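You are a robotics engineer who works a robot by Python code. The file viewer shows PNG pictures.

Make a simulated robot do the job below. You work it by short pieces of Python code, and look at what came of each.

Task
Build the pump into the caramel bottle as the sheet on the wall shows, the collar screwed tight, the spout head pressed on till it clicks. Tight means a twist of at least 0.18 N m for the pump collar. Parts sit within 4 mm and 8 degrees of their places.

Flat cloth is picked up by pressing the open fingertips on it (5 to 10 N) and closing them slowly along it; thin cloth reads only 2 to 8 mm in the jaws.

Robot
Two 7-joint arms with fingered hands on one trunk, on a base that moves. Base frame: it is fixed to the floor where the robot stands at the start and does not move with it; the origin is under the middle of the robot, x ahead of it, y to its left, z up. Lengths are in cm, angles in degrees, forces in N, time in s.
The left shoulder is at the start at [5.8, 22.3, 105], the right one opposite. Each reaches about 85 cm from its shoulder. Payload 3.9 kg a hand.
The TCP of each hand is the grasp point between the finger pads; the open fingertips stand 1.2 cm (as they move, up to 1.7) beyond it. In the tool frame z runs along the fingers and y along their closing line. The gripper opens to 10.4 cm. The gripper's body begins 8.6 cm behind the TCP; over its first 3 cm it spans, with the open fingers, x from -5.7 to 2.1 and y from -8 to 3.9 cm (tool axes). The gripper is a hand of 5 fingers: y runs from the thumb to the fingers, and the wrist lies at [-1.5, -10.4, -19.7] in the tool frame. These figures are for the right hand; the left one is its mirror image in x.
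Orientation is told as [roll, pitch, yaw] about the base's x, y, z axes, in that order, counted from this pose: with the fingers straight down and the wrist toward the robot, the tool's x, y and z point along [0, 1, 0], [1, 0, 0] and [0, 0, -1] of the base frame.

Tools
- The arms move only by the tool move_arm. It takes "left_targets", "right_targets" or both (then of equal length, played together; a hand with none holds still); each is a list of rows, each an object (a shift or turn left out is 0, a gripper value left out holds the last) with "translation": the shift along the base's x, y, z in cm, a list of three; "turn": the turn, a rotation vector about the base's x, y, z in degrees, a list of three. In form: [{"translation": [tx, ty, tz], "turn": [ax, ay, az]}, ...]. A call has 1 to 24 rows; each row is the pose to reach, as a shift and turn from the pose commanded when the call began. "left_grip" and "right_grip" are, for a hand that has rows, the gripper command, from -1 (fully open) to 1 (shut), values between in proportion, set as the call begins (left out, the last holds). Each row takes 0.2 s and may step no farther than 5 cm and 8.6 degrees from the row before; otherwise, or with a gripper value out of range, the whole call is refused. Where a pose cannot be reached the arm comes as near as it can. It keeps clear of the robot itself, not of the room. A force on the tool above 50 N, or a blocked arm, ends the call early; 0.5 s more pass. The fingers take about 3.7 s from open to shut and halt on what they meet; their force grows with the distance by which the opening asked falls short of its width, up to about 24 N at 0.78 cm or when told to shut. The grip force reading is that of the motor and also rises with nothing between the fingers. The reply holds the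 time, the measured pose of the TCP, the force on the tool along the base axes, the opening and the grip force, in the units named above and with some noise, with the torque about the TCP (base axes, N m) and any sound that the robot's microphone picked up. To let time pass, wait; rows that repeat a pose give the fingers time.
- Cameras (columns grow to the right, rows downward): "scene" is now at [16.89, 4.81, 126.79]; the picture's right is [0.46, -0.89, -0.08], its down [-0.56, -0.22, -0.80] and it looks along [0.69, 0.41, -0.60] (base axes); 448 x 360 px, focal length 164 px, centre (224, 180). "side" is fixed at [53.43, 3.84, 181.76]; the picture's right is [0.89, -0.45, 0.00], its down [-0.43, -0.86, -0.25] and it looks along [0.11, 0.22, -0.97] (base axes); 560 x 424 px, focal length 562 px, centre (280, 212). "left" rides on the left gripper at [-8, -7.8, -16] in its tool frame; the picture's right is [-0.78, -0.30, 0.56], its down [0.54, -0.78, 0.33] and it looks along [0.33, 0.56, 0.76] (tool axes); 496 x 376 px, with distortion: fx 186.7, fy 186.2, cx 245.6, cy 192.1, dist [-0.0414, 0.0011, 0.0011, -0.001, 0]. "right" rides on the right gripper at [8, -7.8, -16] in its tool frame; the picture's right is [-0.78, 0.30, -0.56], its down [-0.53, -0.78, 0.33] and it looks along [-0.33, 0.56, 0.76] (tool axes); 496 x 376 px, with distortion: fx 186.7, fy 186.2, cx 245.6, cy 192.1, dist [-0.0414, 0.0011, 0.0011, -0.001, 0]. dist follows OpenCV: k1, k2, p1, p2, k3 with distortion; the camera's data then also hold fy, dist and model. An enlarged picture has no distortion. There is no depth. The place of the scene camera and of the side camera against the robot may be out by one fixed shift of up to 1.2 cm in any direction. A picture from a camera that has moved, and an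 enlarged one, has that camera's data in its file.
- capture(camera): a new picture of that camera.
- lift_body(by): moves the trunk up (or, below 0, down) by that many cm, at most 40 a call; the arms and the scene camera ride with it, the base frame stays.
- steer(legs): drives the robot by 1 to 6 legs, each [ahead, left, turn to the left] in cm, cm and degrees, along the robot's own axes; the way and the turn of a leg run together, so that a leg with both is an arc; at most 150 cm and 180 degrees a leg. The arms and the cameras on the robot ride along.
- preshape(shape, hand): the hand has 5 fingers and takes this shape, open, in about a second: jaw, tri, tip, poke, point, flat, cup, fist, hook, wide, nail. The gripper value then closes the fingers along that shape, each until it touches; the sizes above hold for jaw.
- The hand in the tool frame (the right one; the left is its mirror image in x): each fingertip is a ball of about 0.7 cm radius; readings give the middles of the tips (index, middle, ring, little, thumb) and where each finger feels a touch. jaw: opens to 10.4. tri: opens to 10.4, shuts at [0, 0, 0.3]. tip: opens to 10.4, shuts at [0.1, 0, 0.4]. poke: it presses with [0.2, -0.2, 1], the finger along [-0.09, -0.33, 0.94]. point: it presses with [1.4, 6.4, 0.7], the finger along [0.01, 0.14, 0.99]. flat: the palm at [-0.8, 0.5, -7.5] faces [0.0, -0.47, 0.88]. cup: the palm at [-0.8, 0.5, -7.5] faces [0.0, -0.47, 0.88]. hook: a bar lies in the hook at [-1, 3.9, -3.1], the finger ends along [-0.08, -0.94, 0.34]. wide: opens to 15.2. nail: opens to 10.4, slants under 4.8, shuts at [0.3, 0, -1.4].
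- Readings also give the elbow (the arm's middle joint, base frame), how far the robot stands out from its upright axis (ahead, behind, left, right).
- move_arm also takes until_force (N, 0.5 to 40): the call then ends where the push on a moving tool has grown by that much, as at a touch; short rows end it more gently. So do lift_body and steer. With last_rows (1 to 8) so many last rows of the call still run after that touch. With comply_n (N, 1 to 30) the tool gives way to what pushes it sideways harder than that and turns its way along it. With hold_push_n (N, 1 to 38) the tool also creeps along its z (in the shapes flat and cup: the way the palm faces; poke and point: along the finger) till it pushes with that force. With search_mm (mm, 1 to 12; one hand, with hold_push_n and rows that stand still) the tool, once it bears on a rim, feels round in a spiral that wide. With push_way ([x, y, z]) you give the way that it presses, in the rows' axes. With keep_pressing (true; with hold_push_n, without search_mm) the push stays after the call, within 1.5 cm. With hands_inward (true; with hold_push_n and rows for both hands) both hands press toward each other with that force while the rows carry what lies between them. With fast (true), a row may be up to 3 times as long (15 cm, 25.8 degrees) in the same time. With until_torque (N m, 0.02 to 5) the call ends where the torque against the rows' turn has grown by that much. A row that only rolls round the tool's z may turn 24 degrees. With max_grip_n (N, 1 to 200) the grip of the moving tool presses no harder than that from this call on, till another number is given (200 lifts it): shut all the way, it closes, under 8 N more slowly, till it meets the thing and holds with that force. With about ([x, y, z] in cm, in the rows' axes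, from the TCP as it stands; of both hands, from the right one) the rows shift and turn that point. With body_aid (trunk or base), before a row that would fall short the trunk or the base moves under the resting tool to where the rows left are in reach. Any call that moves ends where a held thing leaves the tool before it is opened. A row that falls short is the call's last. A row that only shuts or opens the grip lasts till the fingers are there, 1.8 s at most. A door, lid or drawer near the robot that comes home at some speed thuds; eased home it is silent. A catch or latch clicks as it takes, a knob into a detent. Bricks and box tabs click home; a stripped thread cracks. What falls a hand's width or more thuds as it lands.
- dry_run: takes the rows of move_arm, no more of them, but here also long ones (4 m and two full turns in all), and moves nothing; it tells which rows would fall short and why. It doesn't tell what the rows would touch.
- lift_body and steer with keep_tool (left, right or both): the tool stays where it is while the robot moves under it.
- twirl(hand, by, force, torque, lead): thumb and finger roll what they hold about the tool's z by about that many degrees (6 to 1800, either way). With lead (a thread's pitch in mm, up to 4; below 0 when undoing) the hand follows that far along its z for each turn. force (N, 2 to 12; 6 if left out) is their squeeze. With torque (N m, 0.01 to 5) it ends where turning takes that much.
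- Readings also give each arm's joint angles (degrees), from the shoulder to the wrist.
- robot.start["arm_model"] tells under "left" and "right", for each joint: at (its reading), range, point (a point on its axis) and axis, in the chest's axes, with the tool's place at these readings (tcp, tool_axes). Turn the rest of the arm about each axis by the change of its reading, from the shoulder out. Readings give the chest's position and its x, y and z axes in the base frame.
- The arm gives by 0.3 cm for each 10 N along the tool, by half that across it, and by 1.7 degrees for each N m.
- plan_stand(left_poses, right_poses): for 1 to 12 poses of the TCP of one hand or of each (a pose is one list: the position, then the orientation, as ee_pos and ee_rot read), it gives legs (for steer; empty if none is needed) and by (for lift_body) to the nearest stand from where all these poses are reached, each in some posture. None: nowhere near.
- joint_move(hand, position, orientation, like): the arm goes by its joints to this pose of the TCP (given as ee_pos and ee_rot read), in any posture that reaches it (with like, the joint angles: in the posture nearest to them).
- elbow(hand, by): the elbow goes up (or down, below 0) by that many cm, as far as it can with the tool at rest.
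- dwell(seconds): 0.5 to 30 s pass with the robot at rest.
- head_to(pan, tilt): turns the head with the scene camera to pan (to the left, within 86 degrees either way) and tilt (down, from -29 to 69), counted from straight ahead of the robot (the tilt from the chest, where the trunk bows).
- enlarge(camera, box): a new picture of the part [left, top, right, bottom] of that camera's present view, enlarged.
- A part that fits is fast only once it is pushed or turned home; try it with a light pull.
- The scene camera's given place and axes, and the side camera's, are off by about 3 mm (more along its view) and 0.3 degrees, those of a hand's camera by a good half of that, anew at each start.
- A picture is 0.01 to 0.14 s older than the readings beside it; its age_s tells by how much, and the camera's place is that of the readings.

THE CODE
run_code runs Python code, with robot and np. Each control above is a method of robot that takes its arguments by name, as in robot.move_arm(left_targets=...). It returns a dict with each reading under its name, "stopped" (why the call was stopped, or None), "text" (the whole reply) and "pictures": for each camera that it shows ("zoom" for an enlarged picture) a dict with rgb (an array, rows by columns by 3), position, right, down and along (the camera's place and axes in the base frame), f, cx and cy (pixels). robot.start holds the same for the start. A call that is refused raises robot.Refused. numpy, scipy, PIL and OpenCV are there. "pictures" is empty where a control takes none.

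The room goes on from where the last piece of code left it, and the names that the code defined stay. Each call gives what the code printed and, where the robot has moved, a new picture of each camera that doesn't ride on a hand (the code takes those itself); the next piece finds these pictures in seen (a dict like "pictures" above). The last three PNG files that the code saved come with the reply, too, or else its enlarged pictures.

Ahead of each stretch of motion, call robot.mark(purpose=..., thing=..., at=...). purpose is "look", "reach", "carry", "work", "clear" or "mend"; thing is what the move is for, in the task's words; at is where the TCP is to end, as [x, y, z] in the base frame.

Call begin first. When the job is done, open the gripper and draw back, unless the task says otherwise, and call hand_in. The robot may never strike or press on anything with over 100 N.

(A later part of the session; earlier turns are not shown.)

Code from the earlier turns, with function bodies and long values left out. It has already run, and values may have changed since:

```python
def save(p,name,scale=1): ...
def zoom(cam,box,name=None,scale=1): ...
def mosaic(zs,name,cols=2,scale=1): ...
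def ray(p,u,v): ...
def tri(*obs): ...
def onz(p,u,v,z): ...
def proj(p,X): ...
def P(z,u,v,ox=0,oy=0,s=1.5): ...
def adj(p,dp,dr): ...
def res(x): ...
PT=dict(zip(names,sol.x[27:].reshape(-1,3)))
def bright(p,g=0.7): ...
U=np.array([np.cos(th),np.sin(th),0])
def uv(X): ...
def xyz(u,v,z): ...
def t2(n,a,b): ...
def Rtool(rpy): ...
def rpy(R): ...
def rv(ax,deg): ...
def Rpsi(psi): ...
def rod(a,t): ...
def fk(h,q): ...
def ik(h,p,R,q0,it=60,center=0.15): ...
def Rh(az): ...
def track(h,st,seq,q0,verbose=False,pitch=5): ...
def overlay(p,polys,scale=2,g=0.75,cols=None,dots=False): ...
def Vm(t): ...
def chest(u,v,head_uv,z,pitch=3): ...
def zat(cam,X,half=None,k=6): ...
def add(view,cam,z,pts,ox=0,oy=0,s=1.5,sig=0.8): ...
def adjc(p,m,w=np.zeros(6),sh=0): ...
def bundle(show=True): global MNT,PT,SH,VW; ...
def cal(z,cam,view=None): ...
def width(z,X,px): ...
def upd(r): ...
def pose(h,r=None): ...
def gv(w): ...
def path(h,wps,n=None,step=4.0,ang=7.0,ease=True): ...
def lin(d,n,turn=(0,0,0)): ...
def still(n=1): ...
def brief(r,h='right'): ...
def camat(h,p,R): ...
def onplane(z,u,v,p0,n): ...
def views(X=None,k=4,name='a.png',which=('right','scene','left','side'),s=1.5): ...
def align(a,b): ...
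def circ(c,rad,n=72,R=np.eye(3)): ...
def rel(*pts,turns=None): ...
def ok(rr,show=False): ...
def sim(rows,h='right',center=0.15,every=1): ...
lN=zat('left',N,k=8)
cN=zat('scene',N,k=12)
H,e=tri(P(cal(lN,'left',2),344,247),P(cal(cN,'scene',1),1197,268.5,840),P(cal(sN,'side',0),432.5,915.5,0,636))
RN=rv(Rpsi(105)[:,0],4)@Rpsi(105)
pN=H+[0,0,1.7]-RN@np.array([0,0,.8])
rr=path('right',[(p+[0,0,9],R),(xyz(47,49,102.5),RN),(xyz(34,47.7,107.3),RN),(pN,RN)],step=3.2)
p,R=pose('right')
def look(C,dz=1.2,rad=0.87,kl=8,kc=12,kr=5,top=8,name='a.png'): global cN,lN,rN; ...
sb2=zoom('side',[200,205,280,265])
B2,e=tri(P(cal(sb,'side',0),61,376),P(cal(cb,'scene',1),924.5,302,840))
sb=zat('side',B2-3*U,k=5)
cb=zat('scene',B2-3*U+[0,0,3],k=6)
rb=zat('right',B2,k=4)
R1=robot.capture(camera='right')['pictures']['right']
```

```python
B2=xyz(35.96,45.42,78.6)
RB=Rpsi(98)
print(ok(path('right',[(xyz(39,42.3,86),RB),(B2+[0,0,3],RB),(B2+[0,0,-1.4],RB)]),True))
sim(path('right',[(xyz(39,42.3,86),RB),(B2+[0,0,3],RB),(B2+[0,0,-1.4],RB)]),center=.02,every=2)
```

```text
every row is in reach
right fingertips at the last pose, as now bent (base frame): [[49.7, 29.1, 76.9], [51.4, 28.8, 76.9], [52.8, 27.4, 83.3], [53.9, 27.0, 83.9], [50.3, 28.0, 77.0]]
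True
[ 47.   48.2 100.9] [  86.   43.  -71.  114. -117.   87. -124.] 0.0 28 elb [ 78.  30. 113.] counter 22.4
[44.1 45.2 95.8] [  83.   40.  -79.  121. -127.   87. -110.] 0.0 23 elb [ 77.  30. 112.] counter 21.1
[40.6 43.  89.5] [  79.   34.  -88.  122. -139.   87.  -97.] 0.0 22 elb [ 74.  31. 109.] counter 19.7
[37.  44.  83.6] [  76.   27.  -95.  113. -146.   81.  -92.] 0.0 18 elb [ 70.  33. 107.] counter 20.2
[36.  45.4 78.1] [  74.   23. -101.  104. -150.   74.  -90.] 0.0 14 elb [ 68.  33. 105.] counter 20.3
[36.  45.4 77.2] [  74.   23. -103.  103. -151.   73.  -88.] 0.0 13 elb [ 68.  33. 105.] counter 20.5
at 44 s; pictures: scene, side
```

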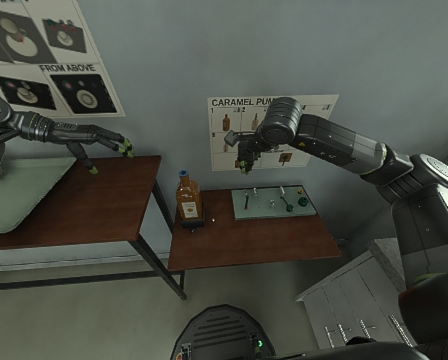

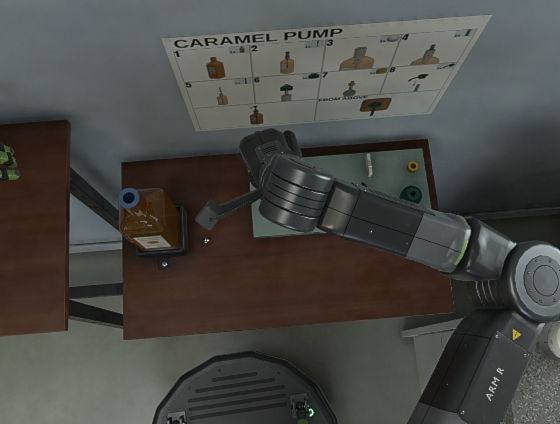

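```python
robot.mark(purpose='mend',thing='ball',at=list(B2))
upd(robot.preshape(shape='nail',hand='right'))
rr=path('right',[(xyz(38,41.5,85),RB)],n=13)
r=brief(robot.move_arm(right_targets=rr,right_grip=gv(2.3)))
p,R=pose('right');zs=views(p+[0,0,2],which=('left','right','scene','side'))
```

```text
t 48.5 stop None | uv [37.86 41.66 84.93] rot [0.1, -0.2, 76.2] F [ 0.5  -0.44  0.2 ] M [0.0, -0.02, -0.01] gap 2.3 grip 0.1
  tips [[0.29, 1.91, -1.39], [-0.83, -0.41, -4.69], [-2.49, -0.68, -5.57], [-3.52, -0.81, -6.16], [0.35, -2.0, -1.48]] q [68.3, 29.1, -85.9, 119.9, -149.7, 89.6, -96.3] elbow [ 71.27  30.97 103.67] chest z 115.95
  >> right joints allow a turn about the tool's z of: [290.0, -60.0]
at 48 s; pictures: scene, side, a.png
```

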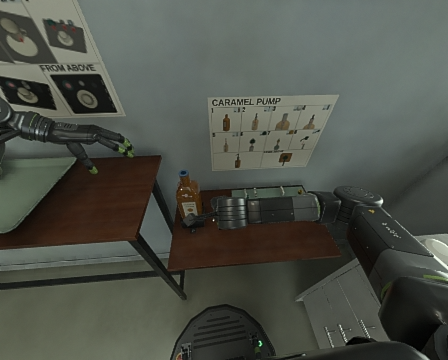

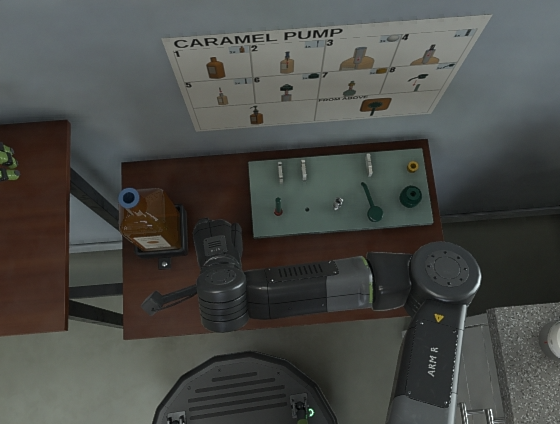

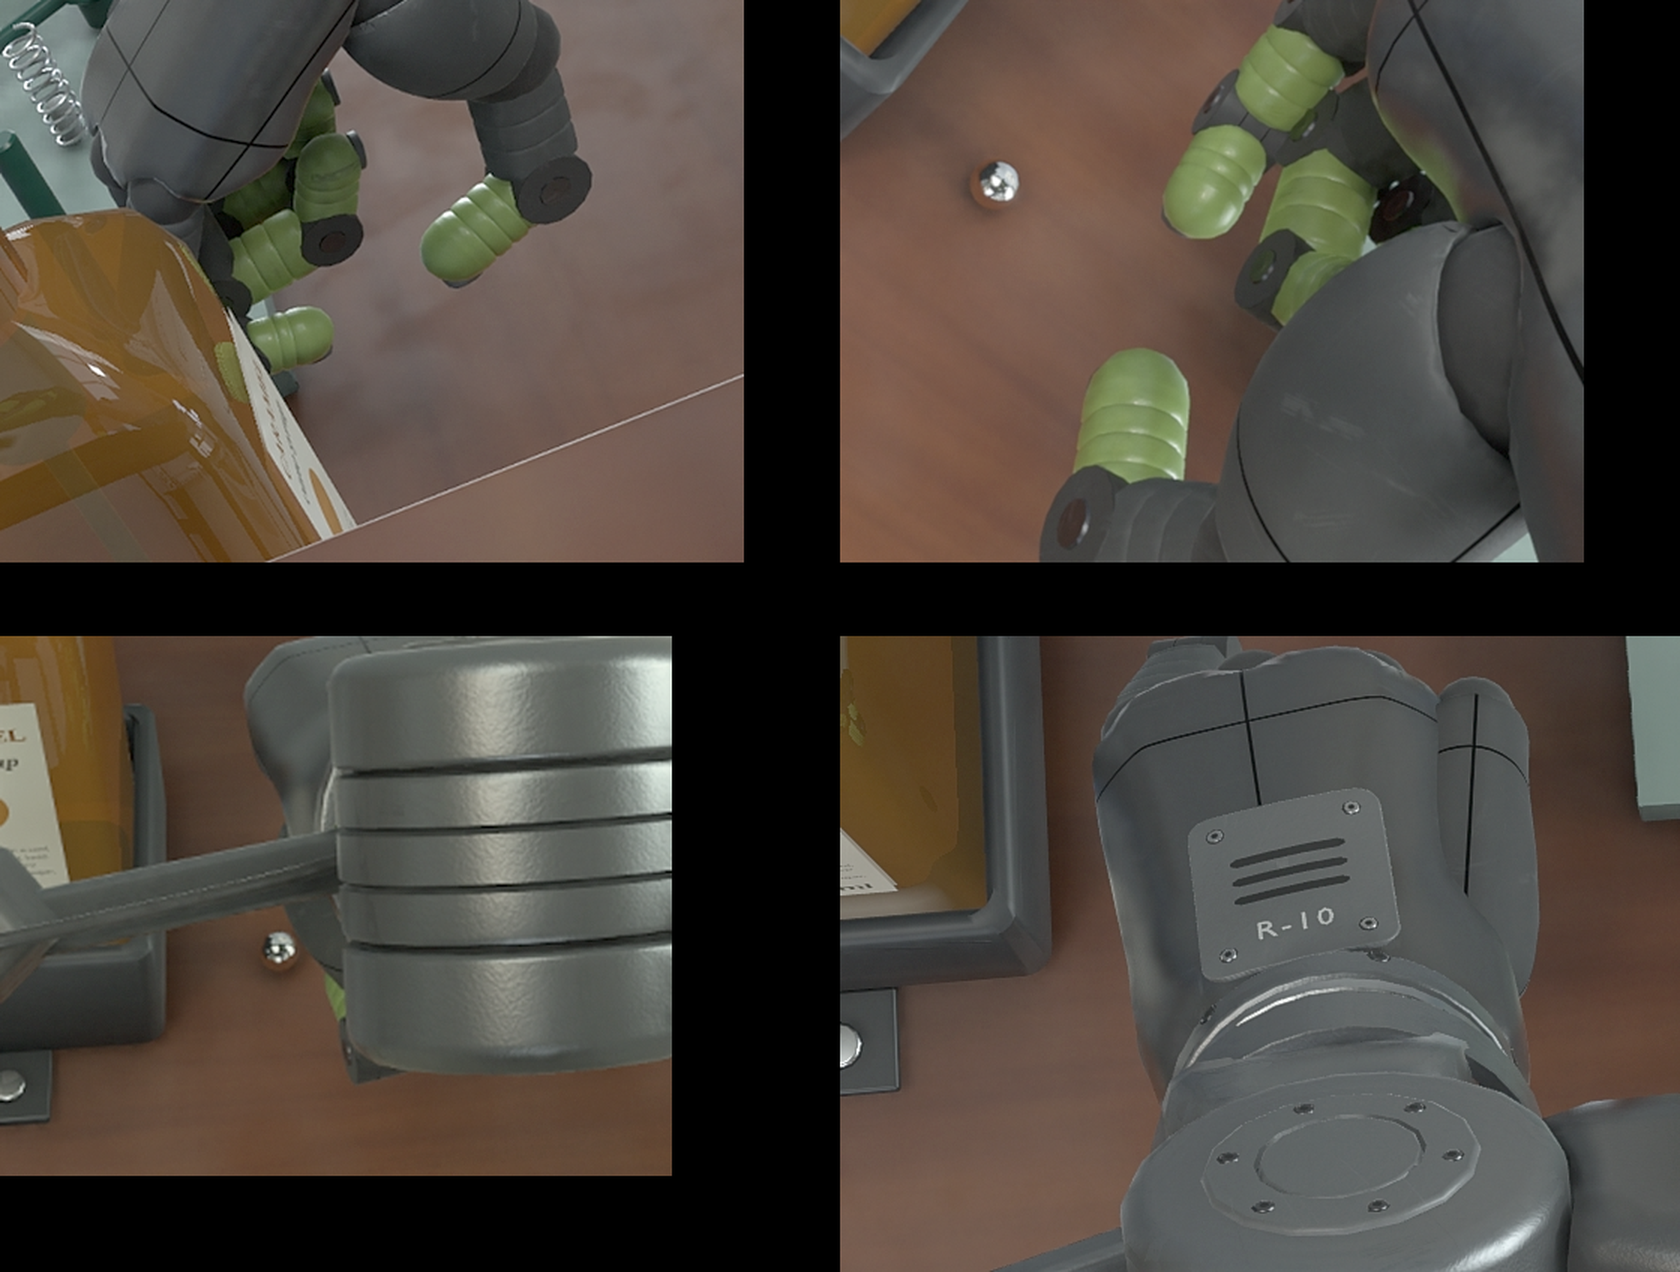

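```python
X,e=tri(P(cal(zs['right'],'right'),995,184.5,840),P(cal(zs['scene'],'scene',1),279,951.5,0,636),P(cal(sb,'side',0),548,288));print(uv(X),e)
B2=onz(*P(cal(zs['right'],'right'),995,184.5,840),78.6);print(uv(B2))
mid=np.array([0.32,-0.04,-1.43])
pB=B2+[0,0,0.7]-RB@mid
rr=path('right',[(pB+xyz(0.1,-0.2,2.5),RB),(pB,RB)],n=8)
assert ok(rr)
r=brief(robot.move_arm(right_targets=rr))
p,R=pose('right');zs=views(B2,k=7,which=('right','scene'))
```

```text
[35.89 45.44 78.33] [0.08 0.07 0.01]
[35.83 45.2  78.6 ]
t 50.5 stop None | uv [36.24 45.3  77.93] rot [-0.2, 0.1, 76.0] F [ 0.11  0.26 -0.1 ] M [0.03, 0.01, 0.01] gap 2.3 grip 0.1
  tips [[0.29, 1.91, -1.39], [-0.83, -0.41, -4.69], [-2.49, -0.68, -5.57], [-3.52, -0.81, -6.16], [0.35, -2.0, -1.48]] q [64.2, 24.6, -89.8, 104.9, -155.1, 78.7, -97.8] elbow [ 68.82  30.48 101.27] chest z 115.95
  >> right joints allow a turn about the tool's z of: [320.0, -60.0]
at 51 s; pictures: scene, side, a.png
```

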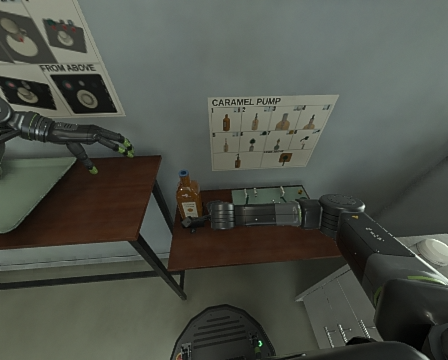

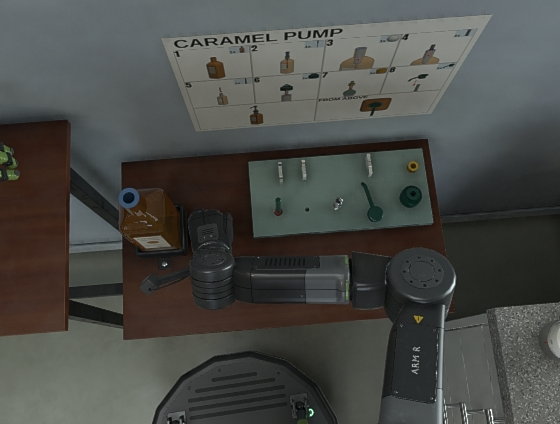

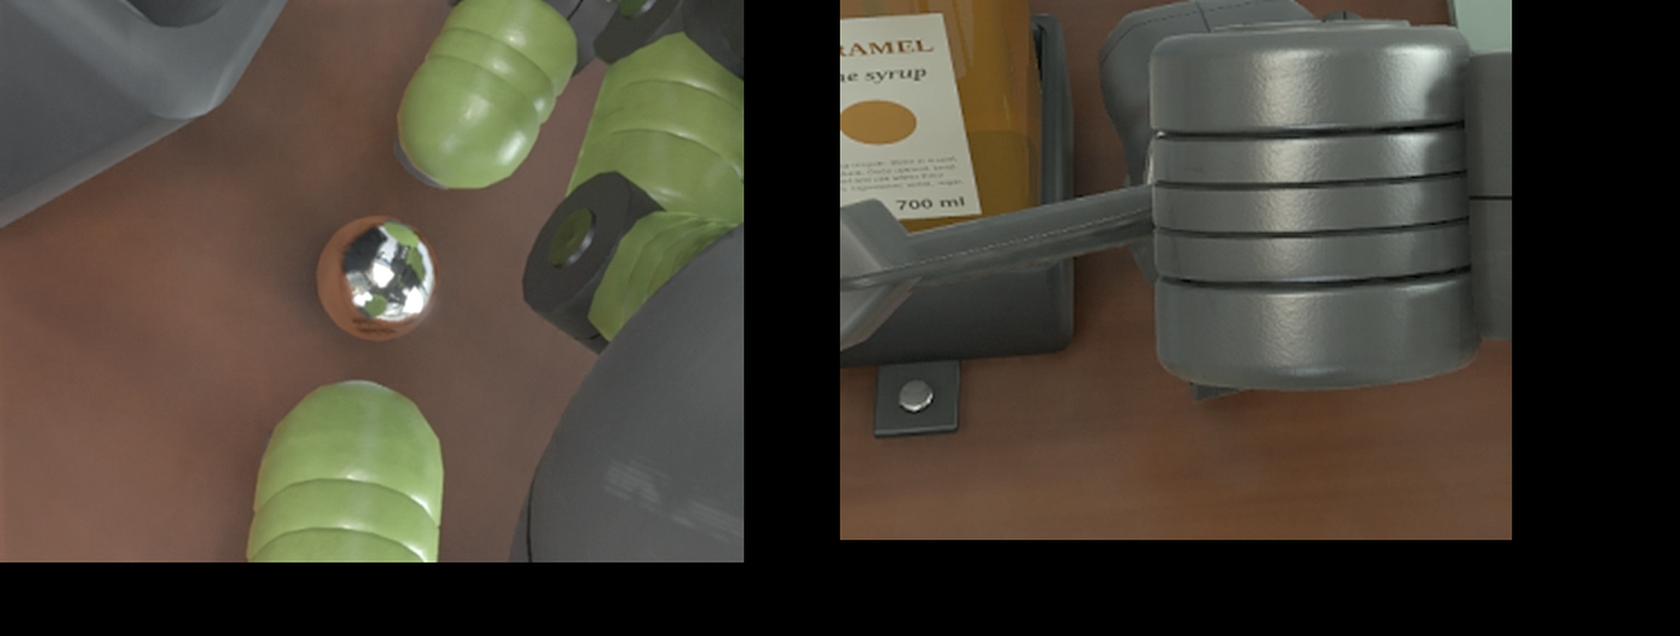

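```python
def intool(z,u,v,zt,ox=0,oy=0,s=1.5):
    p,R=pose('right');return R.T@(onplane(*P(cal(z,'right'),u,v,ox,oy,s),p+R[:,2]*zt,R[:,2])-p)
z=zs['right']
print('ball',[intool(z,378,278,t) for t in (-0.8,-0.67,-0.55)])
print('index',intool(z,467,119,-1.39),'thumb',intool(z,357,466,-1.48))
print(uv(onz(*P(cal(z,'right'),378,278),78.6)),width(z,p+[0,0,1.4],170/1.5),width(z,B2,123/1.5))
```

```text
ball [array([ 0.4,  0. , -0.8]), array([ 0.34,  0.07, -0.67]), array([ 0.28,  0.13, -0.55])]
index [ 0.35  1.71 -1.39] thumb [ 0.32 -2.03 -1.48]
[35.89 45.32 78.6 ] 1.600164500349405 1.1829229109196042
at 51 s; pictures: none, as the robot has not moved
```

```python
d=uv(R@np.array([0.0,0.12,0]))
rr=rel(*[(d[0],d[1],-z) for z in (0.2,0.35,0.48,0.6,0.72,0.84,0.96)])
r=brief(robot.move_arm(right_targets=rr,until_force=3))
p,R=pose('right');zs=views(B2,k=7,which=('right','scene'))
```

```text
t 52.4 stop stopped in row 7 (right hand): the force on the tool changed by as much as was asked; the commanded pose now lies on the row's line, as far along as the tool got | uv [36.13 45.21 77.35] rot [-0.1, 0.0, 76.0] F [ 0.08 -0.72  1.7 ] M [0.01, -0.02, -0.02] gap 2.31 grip 0.1
  tips [[0.26, 1.89, -1.34], [-0.83, -0.41, -4.69], [-2.49, -0.68, -5.57], [-3.52, -0.81, -6.16], [0.35, -2.0, -1.48]] q [63.7, 24.5, -90.2, 104.3, -155.8, 77.9, -97.6] elbow [ 68.71  30.3  100.83] chest z 115.95
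  >> right_touch: [[0.6, 1.41, -0.7], -, -, -, -]
  >> right joints allow a turn about the tool's z of: [320.0, -60.0]
  >> stopped in row 7 (right hand): the force on the tool changed by as much as was asked; the commanded pose now lies on the row's line, as far along as the tool got
at 52 s; pictures: scene, side, a.png
```

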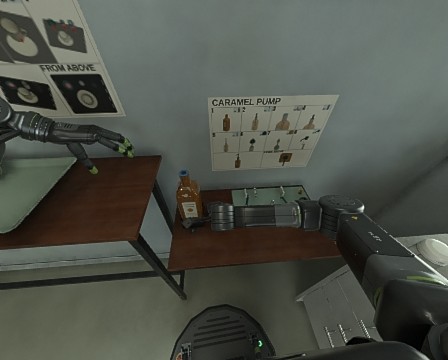

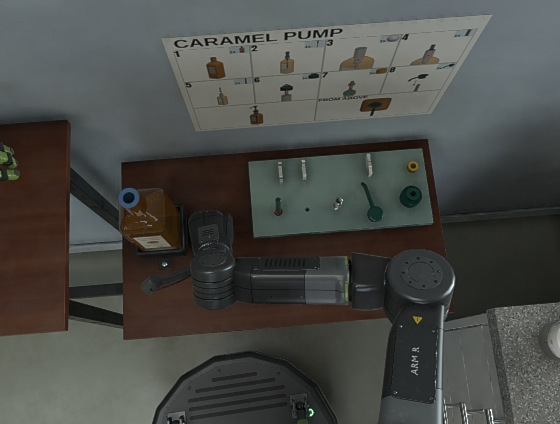

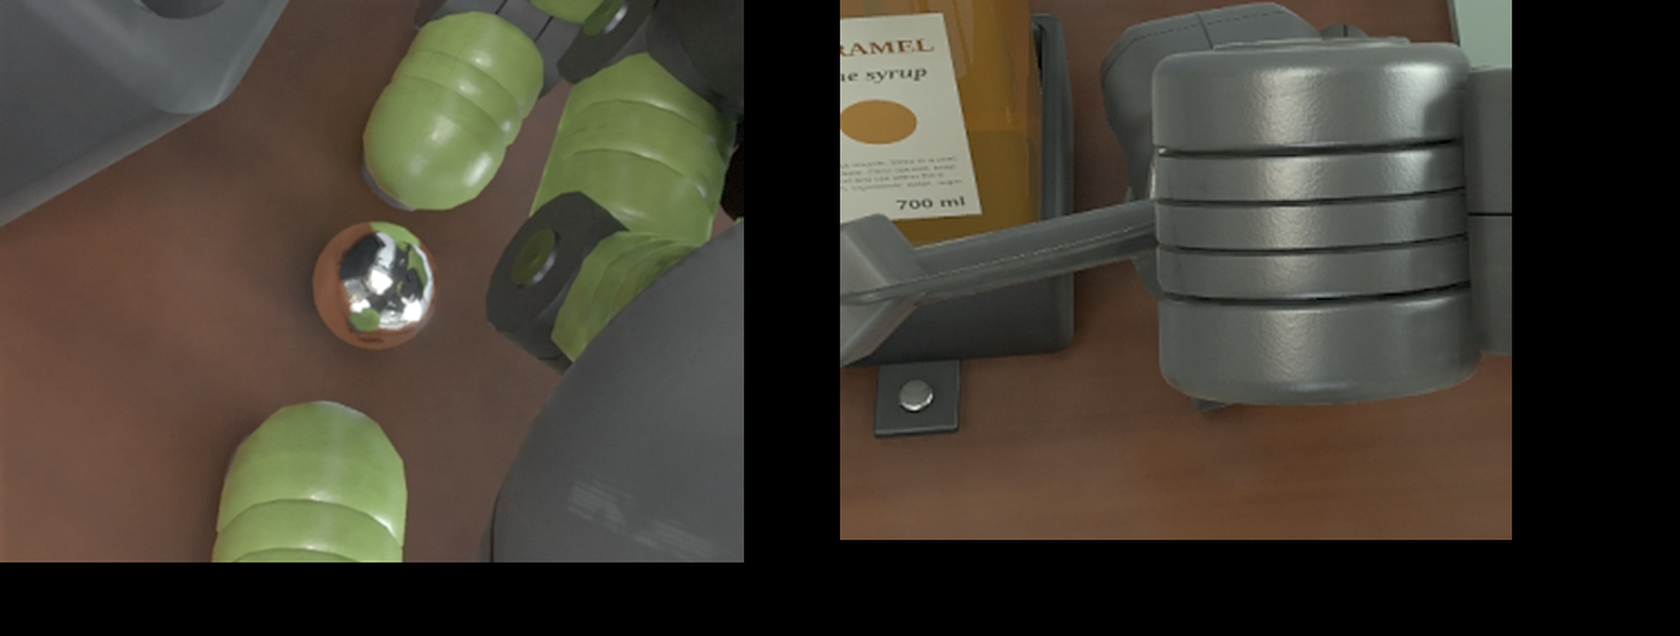

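```python
z=zs['right']
print('ball',[intool(z,375,285.5,t) for t in (-1.35,-1.28,-1.2)])
print('index',intool(z,433,140,-1.37),'thumb',intool(z,321,487,-1.48))
tp=np.array(r['right_fingertips'])
save(overlay(cal(z,'right'),[p+R@tp[0],p+R@tp[4],p+R@np.array([.32,-.04,-1.28]),p+R@np.array([.6,1.41,-.7]),p+R@np.array([-.05,1.41,-.7])],2),'a.png')
```

```text
ball [array([ 0.23,  0.05, -1.35]), array([ 0.2 ,  0.08, -1.28]), array([ 0.16,  0.13, -1.2 ])]
index [ 0.16  1.76 -1.37] thumb [ 0.16 -2.   -1.48]
at 52 s; pictures: a.png
```

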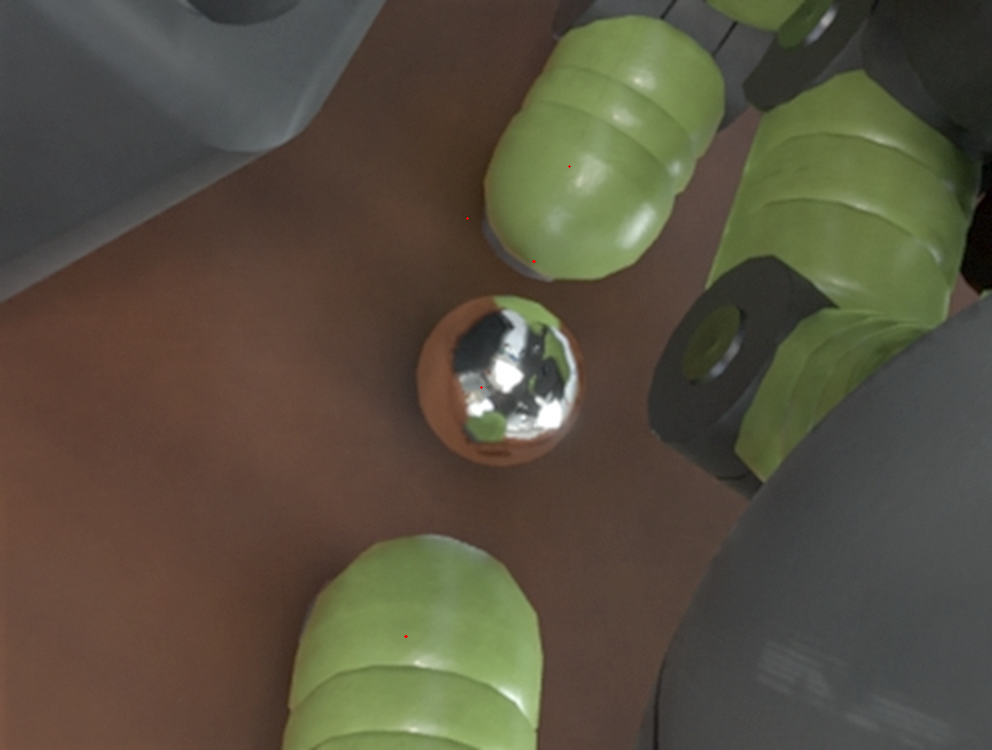

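```python
r=brief(robot.move_arm(right_targets=still(6),right_grip=1,max_grip_n=4,hold_push_n=3))
p,R=pose('right');z1=zat('right',B2,k=7);save(bright(z1),'a.png',2)
```

```text
t 54.7 stop None | uv [36.18 45.36 77.35] rot [-0.1, 0.0, 76.0] F [0.57 0.45 3.9 ] M [0.05, 0.03, -0.01] gap 0.75 grip 4.1
  tips [[0.4, 1.0, -1.35], [-0.91, -0.31, -5.36], [-2.46, -0.59, -6.21], [-3.53, -0.68, -6.86], [0.21, -1.34, -1.52]] q [63.7, 24.5, -90.2, 104.2, -155.8, 77.9, -97.6] elbow [ 68.97  30.63 100.98] chest z 115.95
  >> right_mean force: [0.66, 0.62, 2.82]
  >> right_touch: [[0.44, 0.75, -1.01], -, -, -, [0.3, -0.75, -1.41]]
  >> right joints allow a turn about the tool's z of: [320.0, -60.0]
at 55 s; pictures: scene, side, a.png
```

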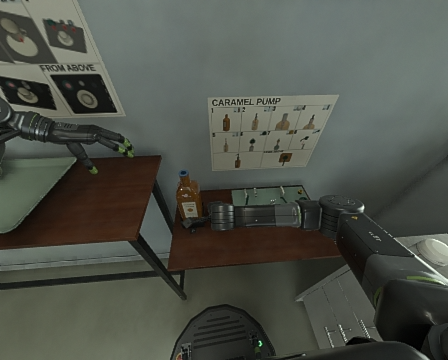

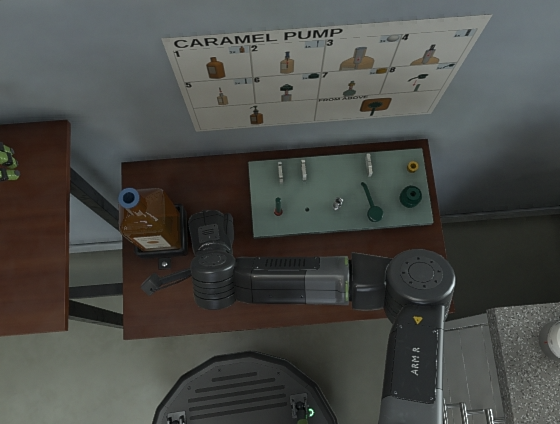

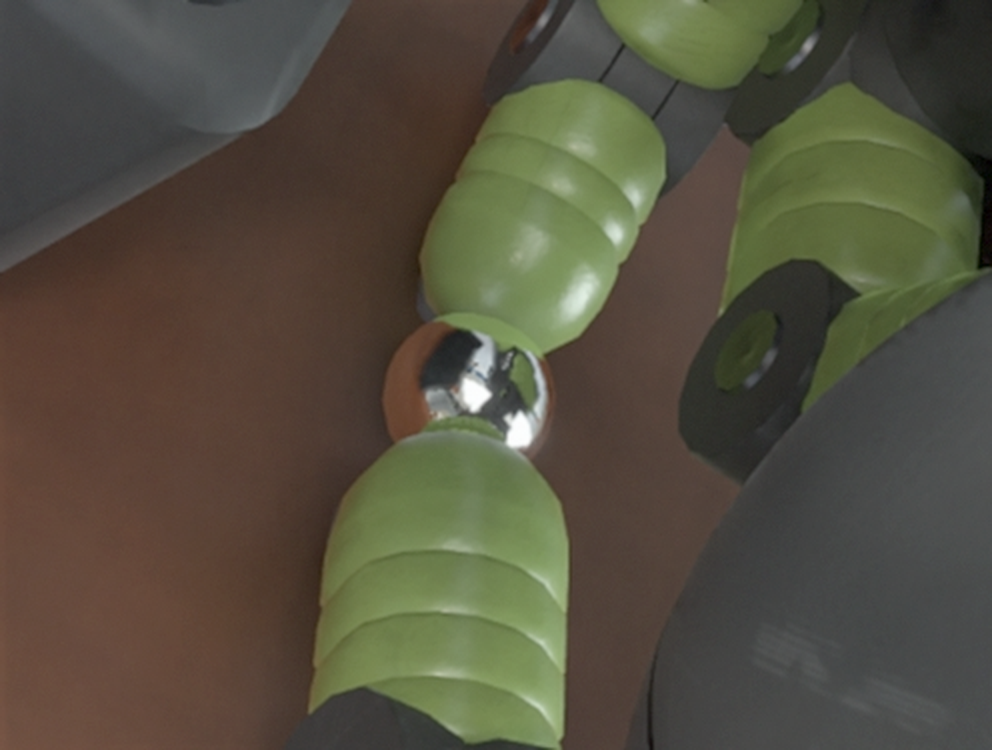

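```python
r=brief(robot.move_arm(right_targets=rel((0,0,.3),(0,0,.9),(0,0,1.5))))
p,R=pose('right');z2=zat('right',p+R@np.array([.25,0,-1.28]),k=7);mosaic([bright(z1),bright(z2)],'a.png',2,2);print(z1['cx'],z2['cx'],z1['cy'],z2['cy'])
```

```text
t 55.7 stop None | uv [36.21 45.35 78.76] rot [-0.2, 0.1, 76.0] F [-0.35 -0.47 -0.6 ] M [0.03, 0.03, -0.02] gap 0.68 grip 4.2
  tips [[0.37, 1.02, -1.26], [-0.96, -0.27, -5.45], [-2.46, -0.59, -6.21], [-3.53, -0.68, -6.86], [0.21, -1.34, -1.52]] q [65.0, 24.9, -89.5, 105.8, -154.2, 79.4, -97.9] elbow [ 68.84  30.84 101.56] chest z 115.95
  >> right_touch: [[0.4, 0.53, -1.3], -, -, -, [0.31, -0.71, -1.4]]
  >> right joints allow a turn about the tool's z of: [300.0, -60.0]
241.1 234.5 -25.4 -13.5
at 56 s; pictures: scene, side, a.png
```

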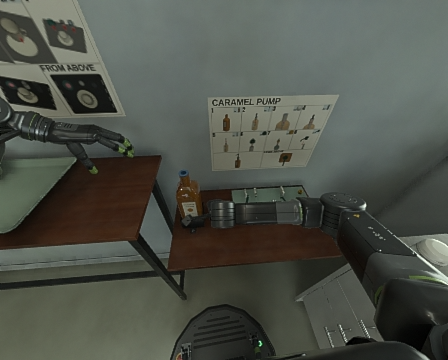

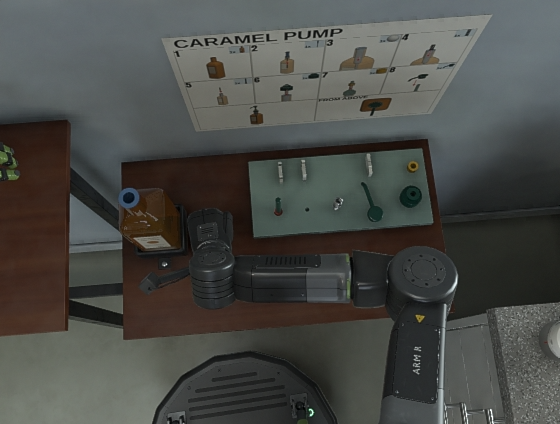

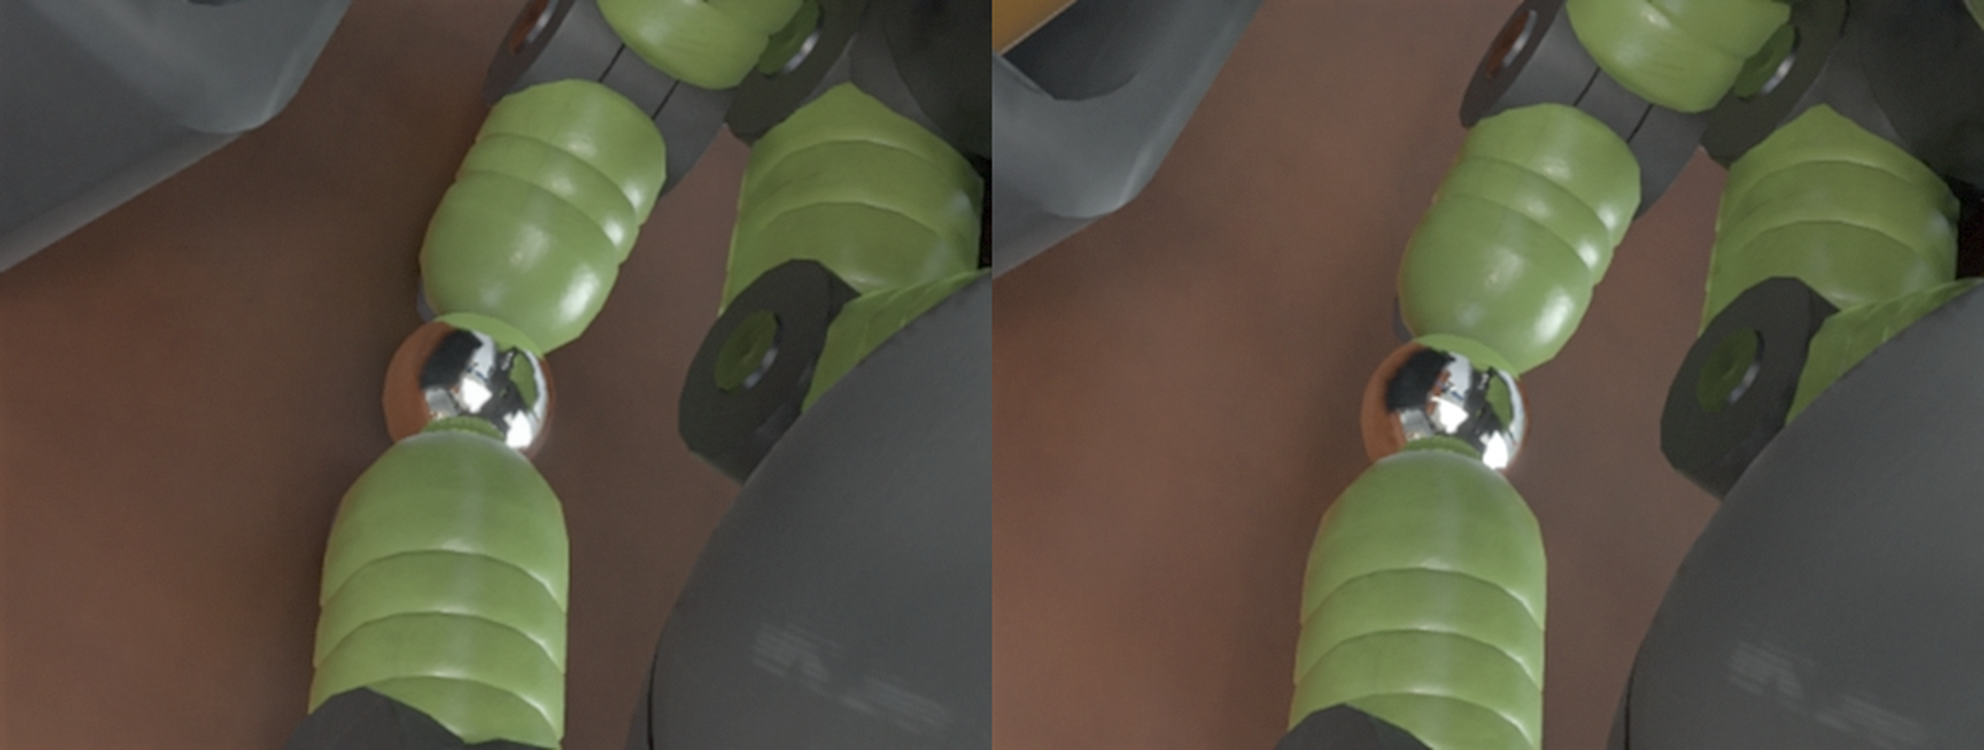

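```python
bt=np.array([0.37,-0.1,-1.3]);RN=Rpsi(100)
pN=H+[0,0,1.5]-RN@bt
robot.mark(purpose='carry',thing='ball',at=list(pN-[0,0,.7]))
rr=path('right',[(xyz(37.2,45.3,88),RN),(xyz(36.8,45.8,100),RN),(xyz(33,46.7,105),RN),(pN,RN)],step=2.3)
print(len(rr));assert ok(rr)
r=brief(robot.move_arm(right_targets=rr))
p,R=pose('right');look(H)
```

```text
17
t 60.1 stop None | uv [ 28.36  47.37 103.76] rot [0.1, 0.1, 77.9] F [-0.63  0.5  -0.1 ] M [-0.03, 0.04, -0.01] gap 0.69 grip 3.7
  tips [[0.4, 0.97, -1.37], [-0.96, -0.27, -5.45], [-2.46, -0.59, -6.21], [-3.53, -0.68, -6.86], [0.28, -1.41, -1.49]] q [93.5, 11.2, -76.6, 98.7, -124.1, 95.4, -104.6] elbow [ 61.2   35.85 116.42] chest z 115.83
  >> right_touch: [[0.42, 0.46, -1.33], -, -, -, [0.36, -0.86, -1.33]]
  >> right joints allow a turn about the tool's z of: [100.0, -50.0]
at 60 s; pictures: scene, side, a.png
```

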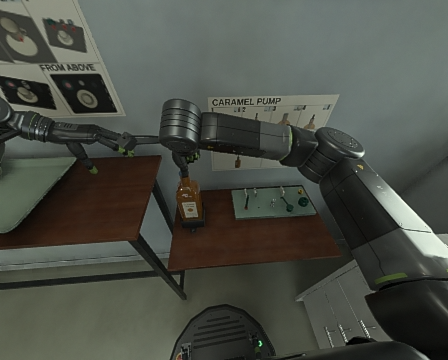

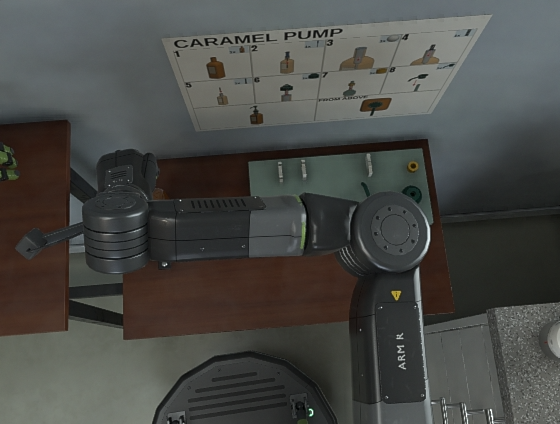

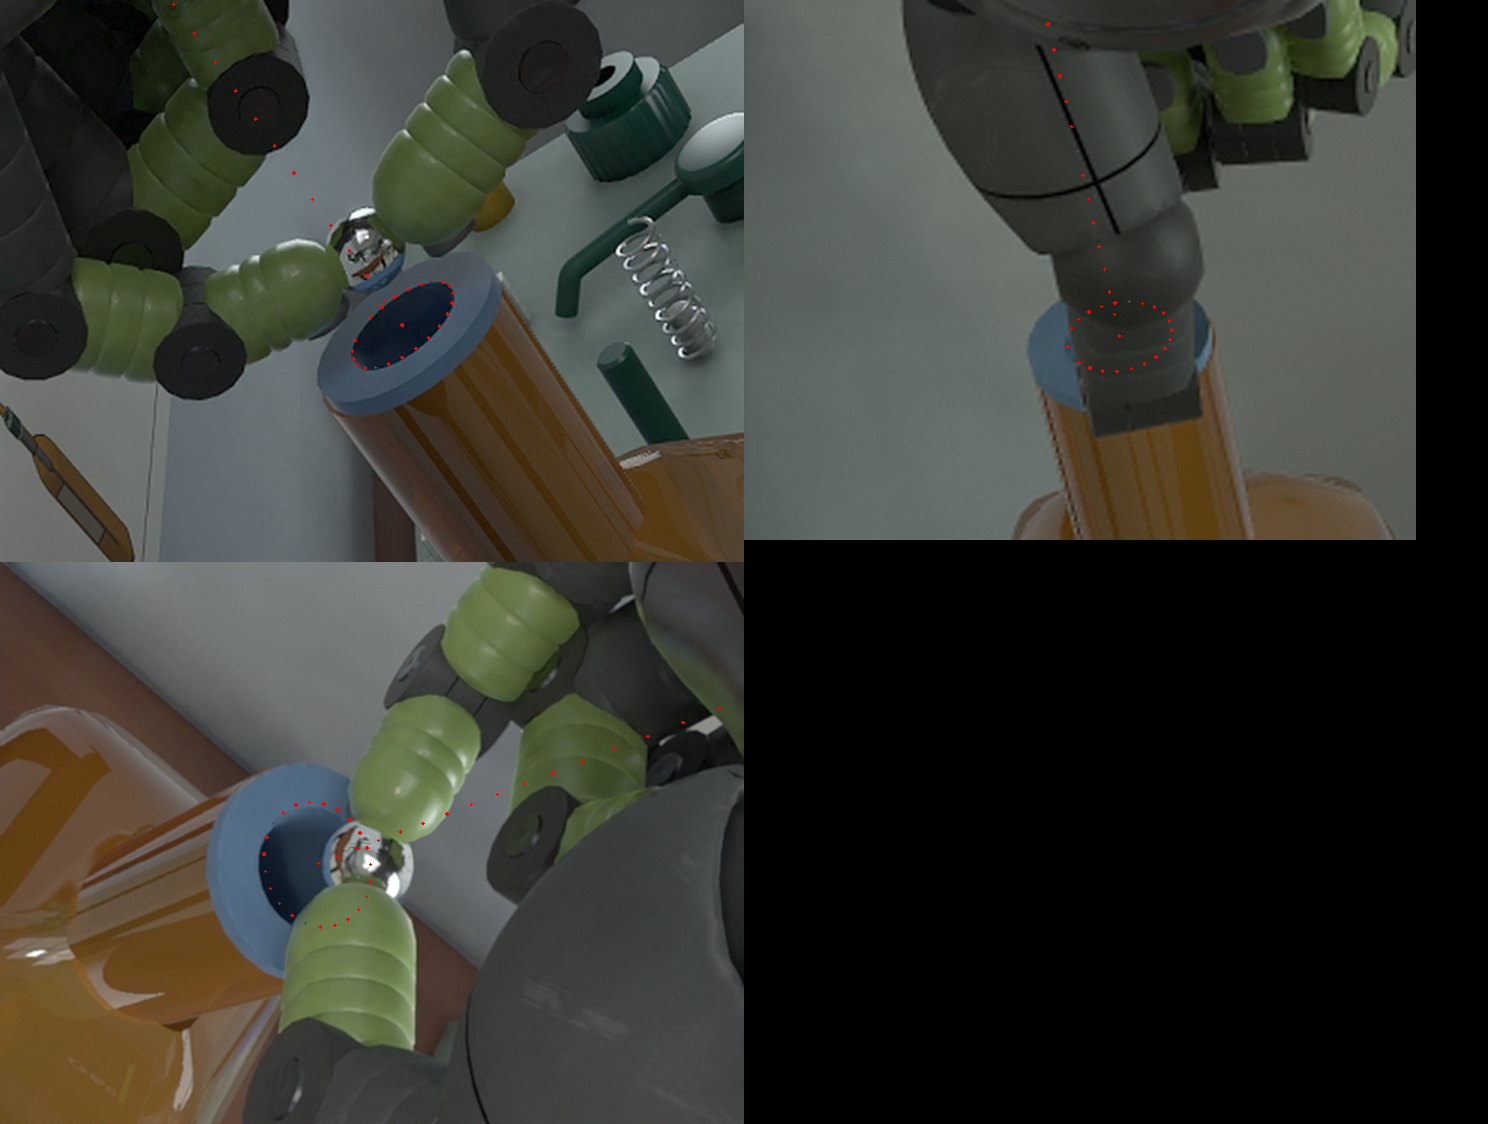

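```python
a=cal(lN,'left',2);b=cal(rN,'right')
Xb,e=tri(P(a,366,250),P(b,369,861,0,562.5));print(uv(Xb),e)
Xh,e=tri(P(a,403.5,326),P(b,316,866,0,562.5));print(uv(Xh),e,'offset',uv(Xb-Xh))
d=uv(Xh-Xb);d[2]+=0.8
assert np.abs(d).max()<0.9
r=brief(robot.move_arm(right_targets=rel(d*.6,d,d)))
look(H)
```

```text
[ 28.04  47.06 105.06] [0.02 0.02]
[ 27.93  47.23 103.72] [0.01 0.01] offset [ 0.1  -0.17  1.35]
t 60.9 stop None | uv [ 28.34  47.48 103.24] rot [0.1, 0.2, 77.9] F [-0.15  0.37 -0.4 ] M [-0.01, 0.04, 0.02] gap 0.72 grip 3.7
  tips [[0.4, 0.97, -1.37], [-0.96, -0.27, -5.45], [-2.46, -0.59, -6.21], [-3.53, -0.68, -6.86], [0.28, -1.33, -1.46]] q [93.1, 11.1, -77.0, 98.3, -124.6, 94.8, -104.7] elbow [ 61.09  35.58 116.37] chest z 115.83
  >> right_touch: [[0.38, 0.37, -1.32], -, -, -, [0.34, -0.79, -1.37]]
  >> right joints allow a turn about the tool's z of: [100.0, -50.0]
at 61 s; pictures: scene, side, a.png
```

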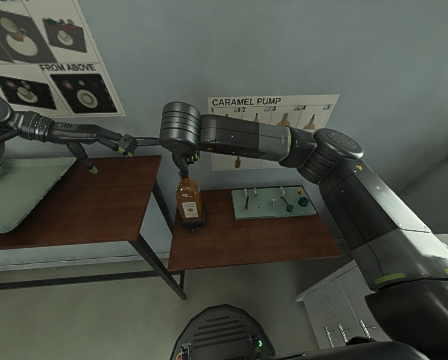

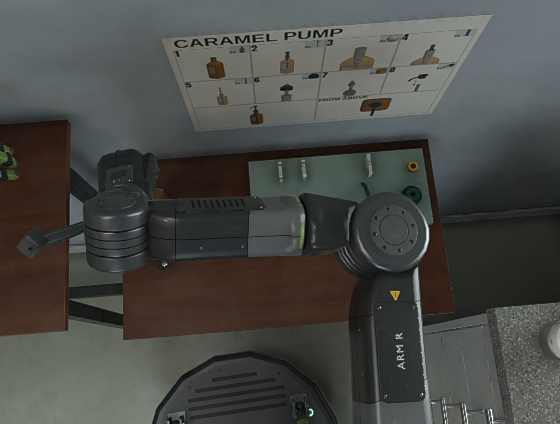

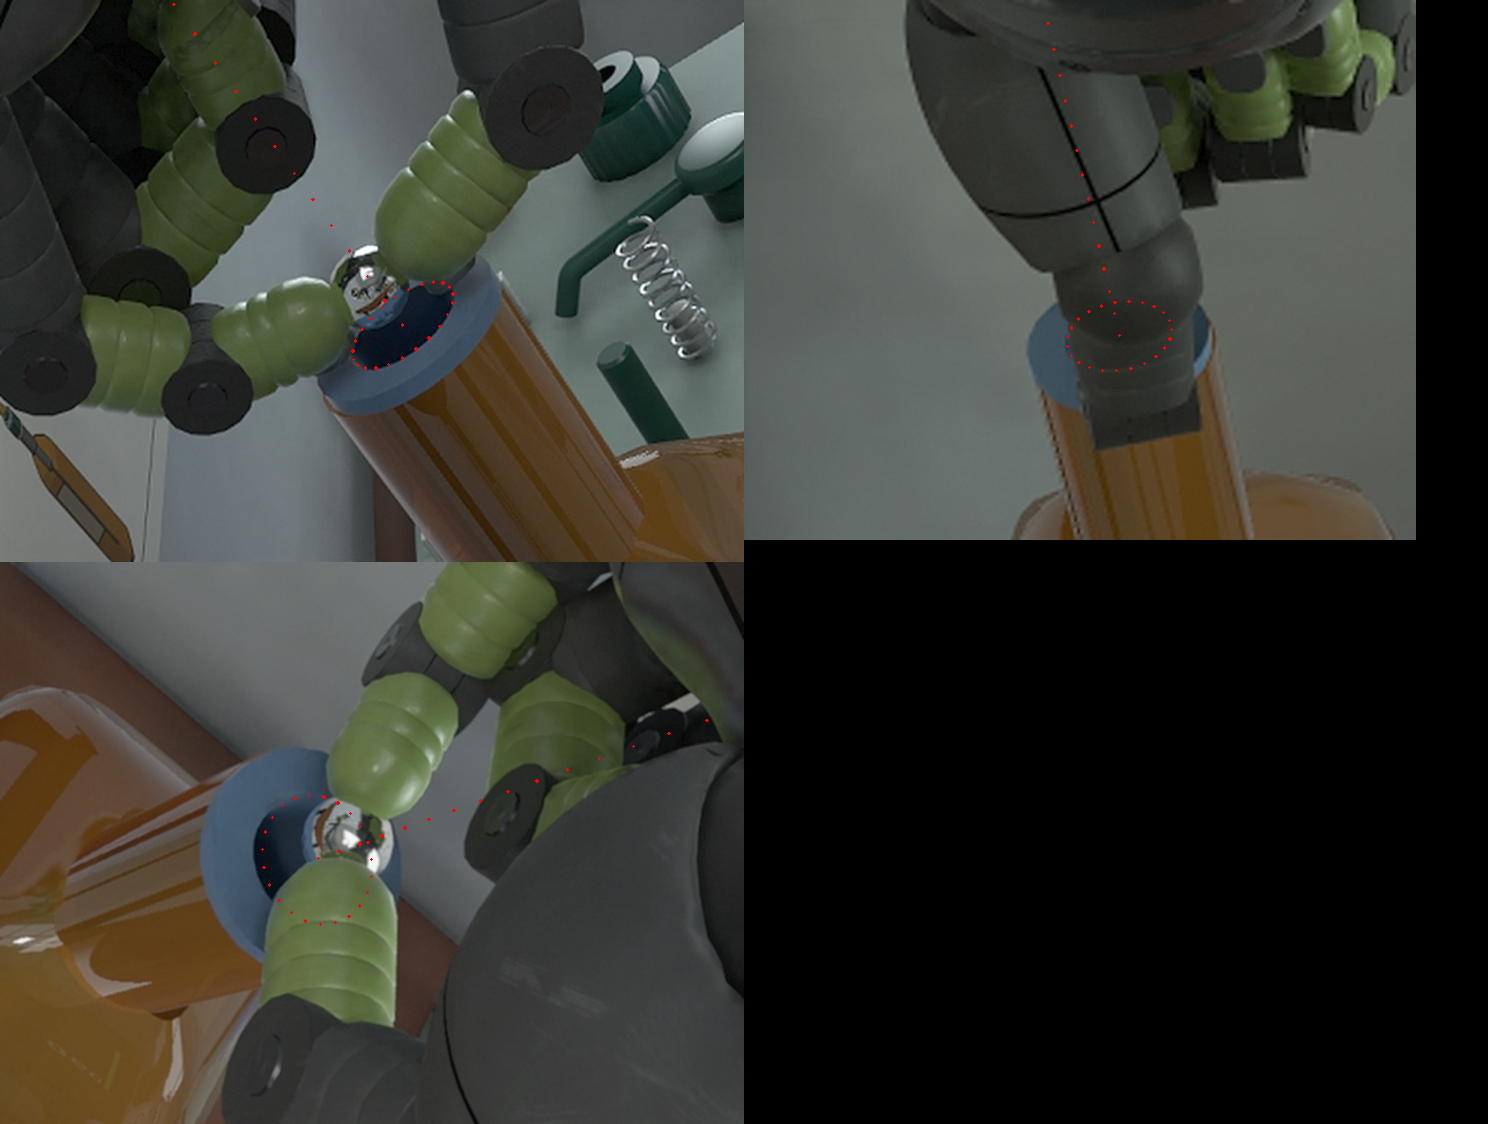

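```python
robot.mark(purpose='clear',thing='ball',at=list(pose('right')[0]))
r=brief(robot.move_arm(right_targets=still(1),right_grip=gv(2.6)))
look(H)
S=(PT['sprT']+PT['sprB'])/2
s5=zat('side',S,k=10);c5=zat('scene',S,k=14);l5=zat('left',S,k=14)
mosaic([bright(z) for z in (s5,c5,l5)],'b.png',2,1.5)
```

```text
t 62.4 stop None | uv [ 28.32  47.48 103.27] rot [0.1, 0.1, 77.9] F [ 0.34 -0.3  -0.4 ] M [-0.04, -0.02, -0.03] gap 2.6 grip 0.0
  tips [[0.24, 2.06, -1.44], [-0.86, -0.42, -4.79], [-2.56, -0.76, -5.52], [-3.63, -0.72, -6.26], [0.23, -2.18, -1.49]] q [93.1, 11.1, -77.0, 98.3, -124.6, 94.8, -104.7] elbow [ 61.09  35.58 116.37] chest z 115.83
  >> right_mean force: [0.04, -0.18, -0.08]
  >> right joints allow a turn about the tool's z of: [100.0, -50.0]
  >> heard: thud
at 62 s; pictures: scene, side, a.png, b.png
```

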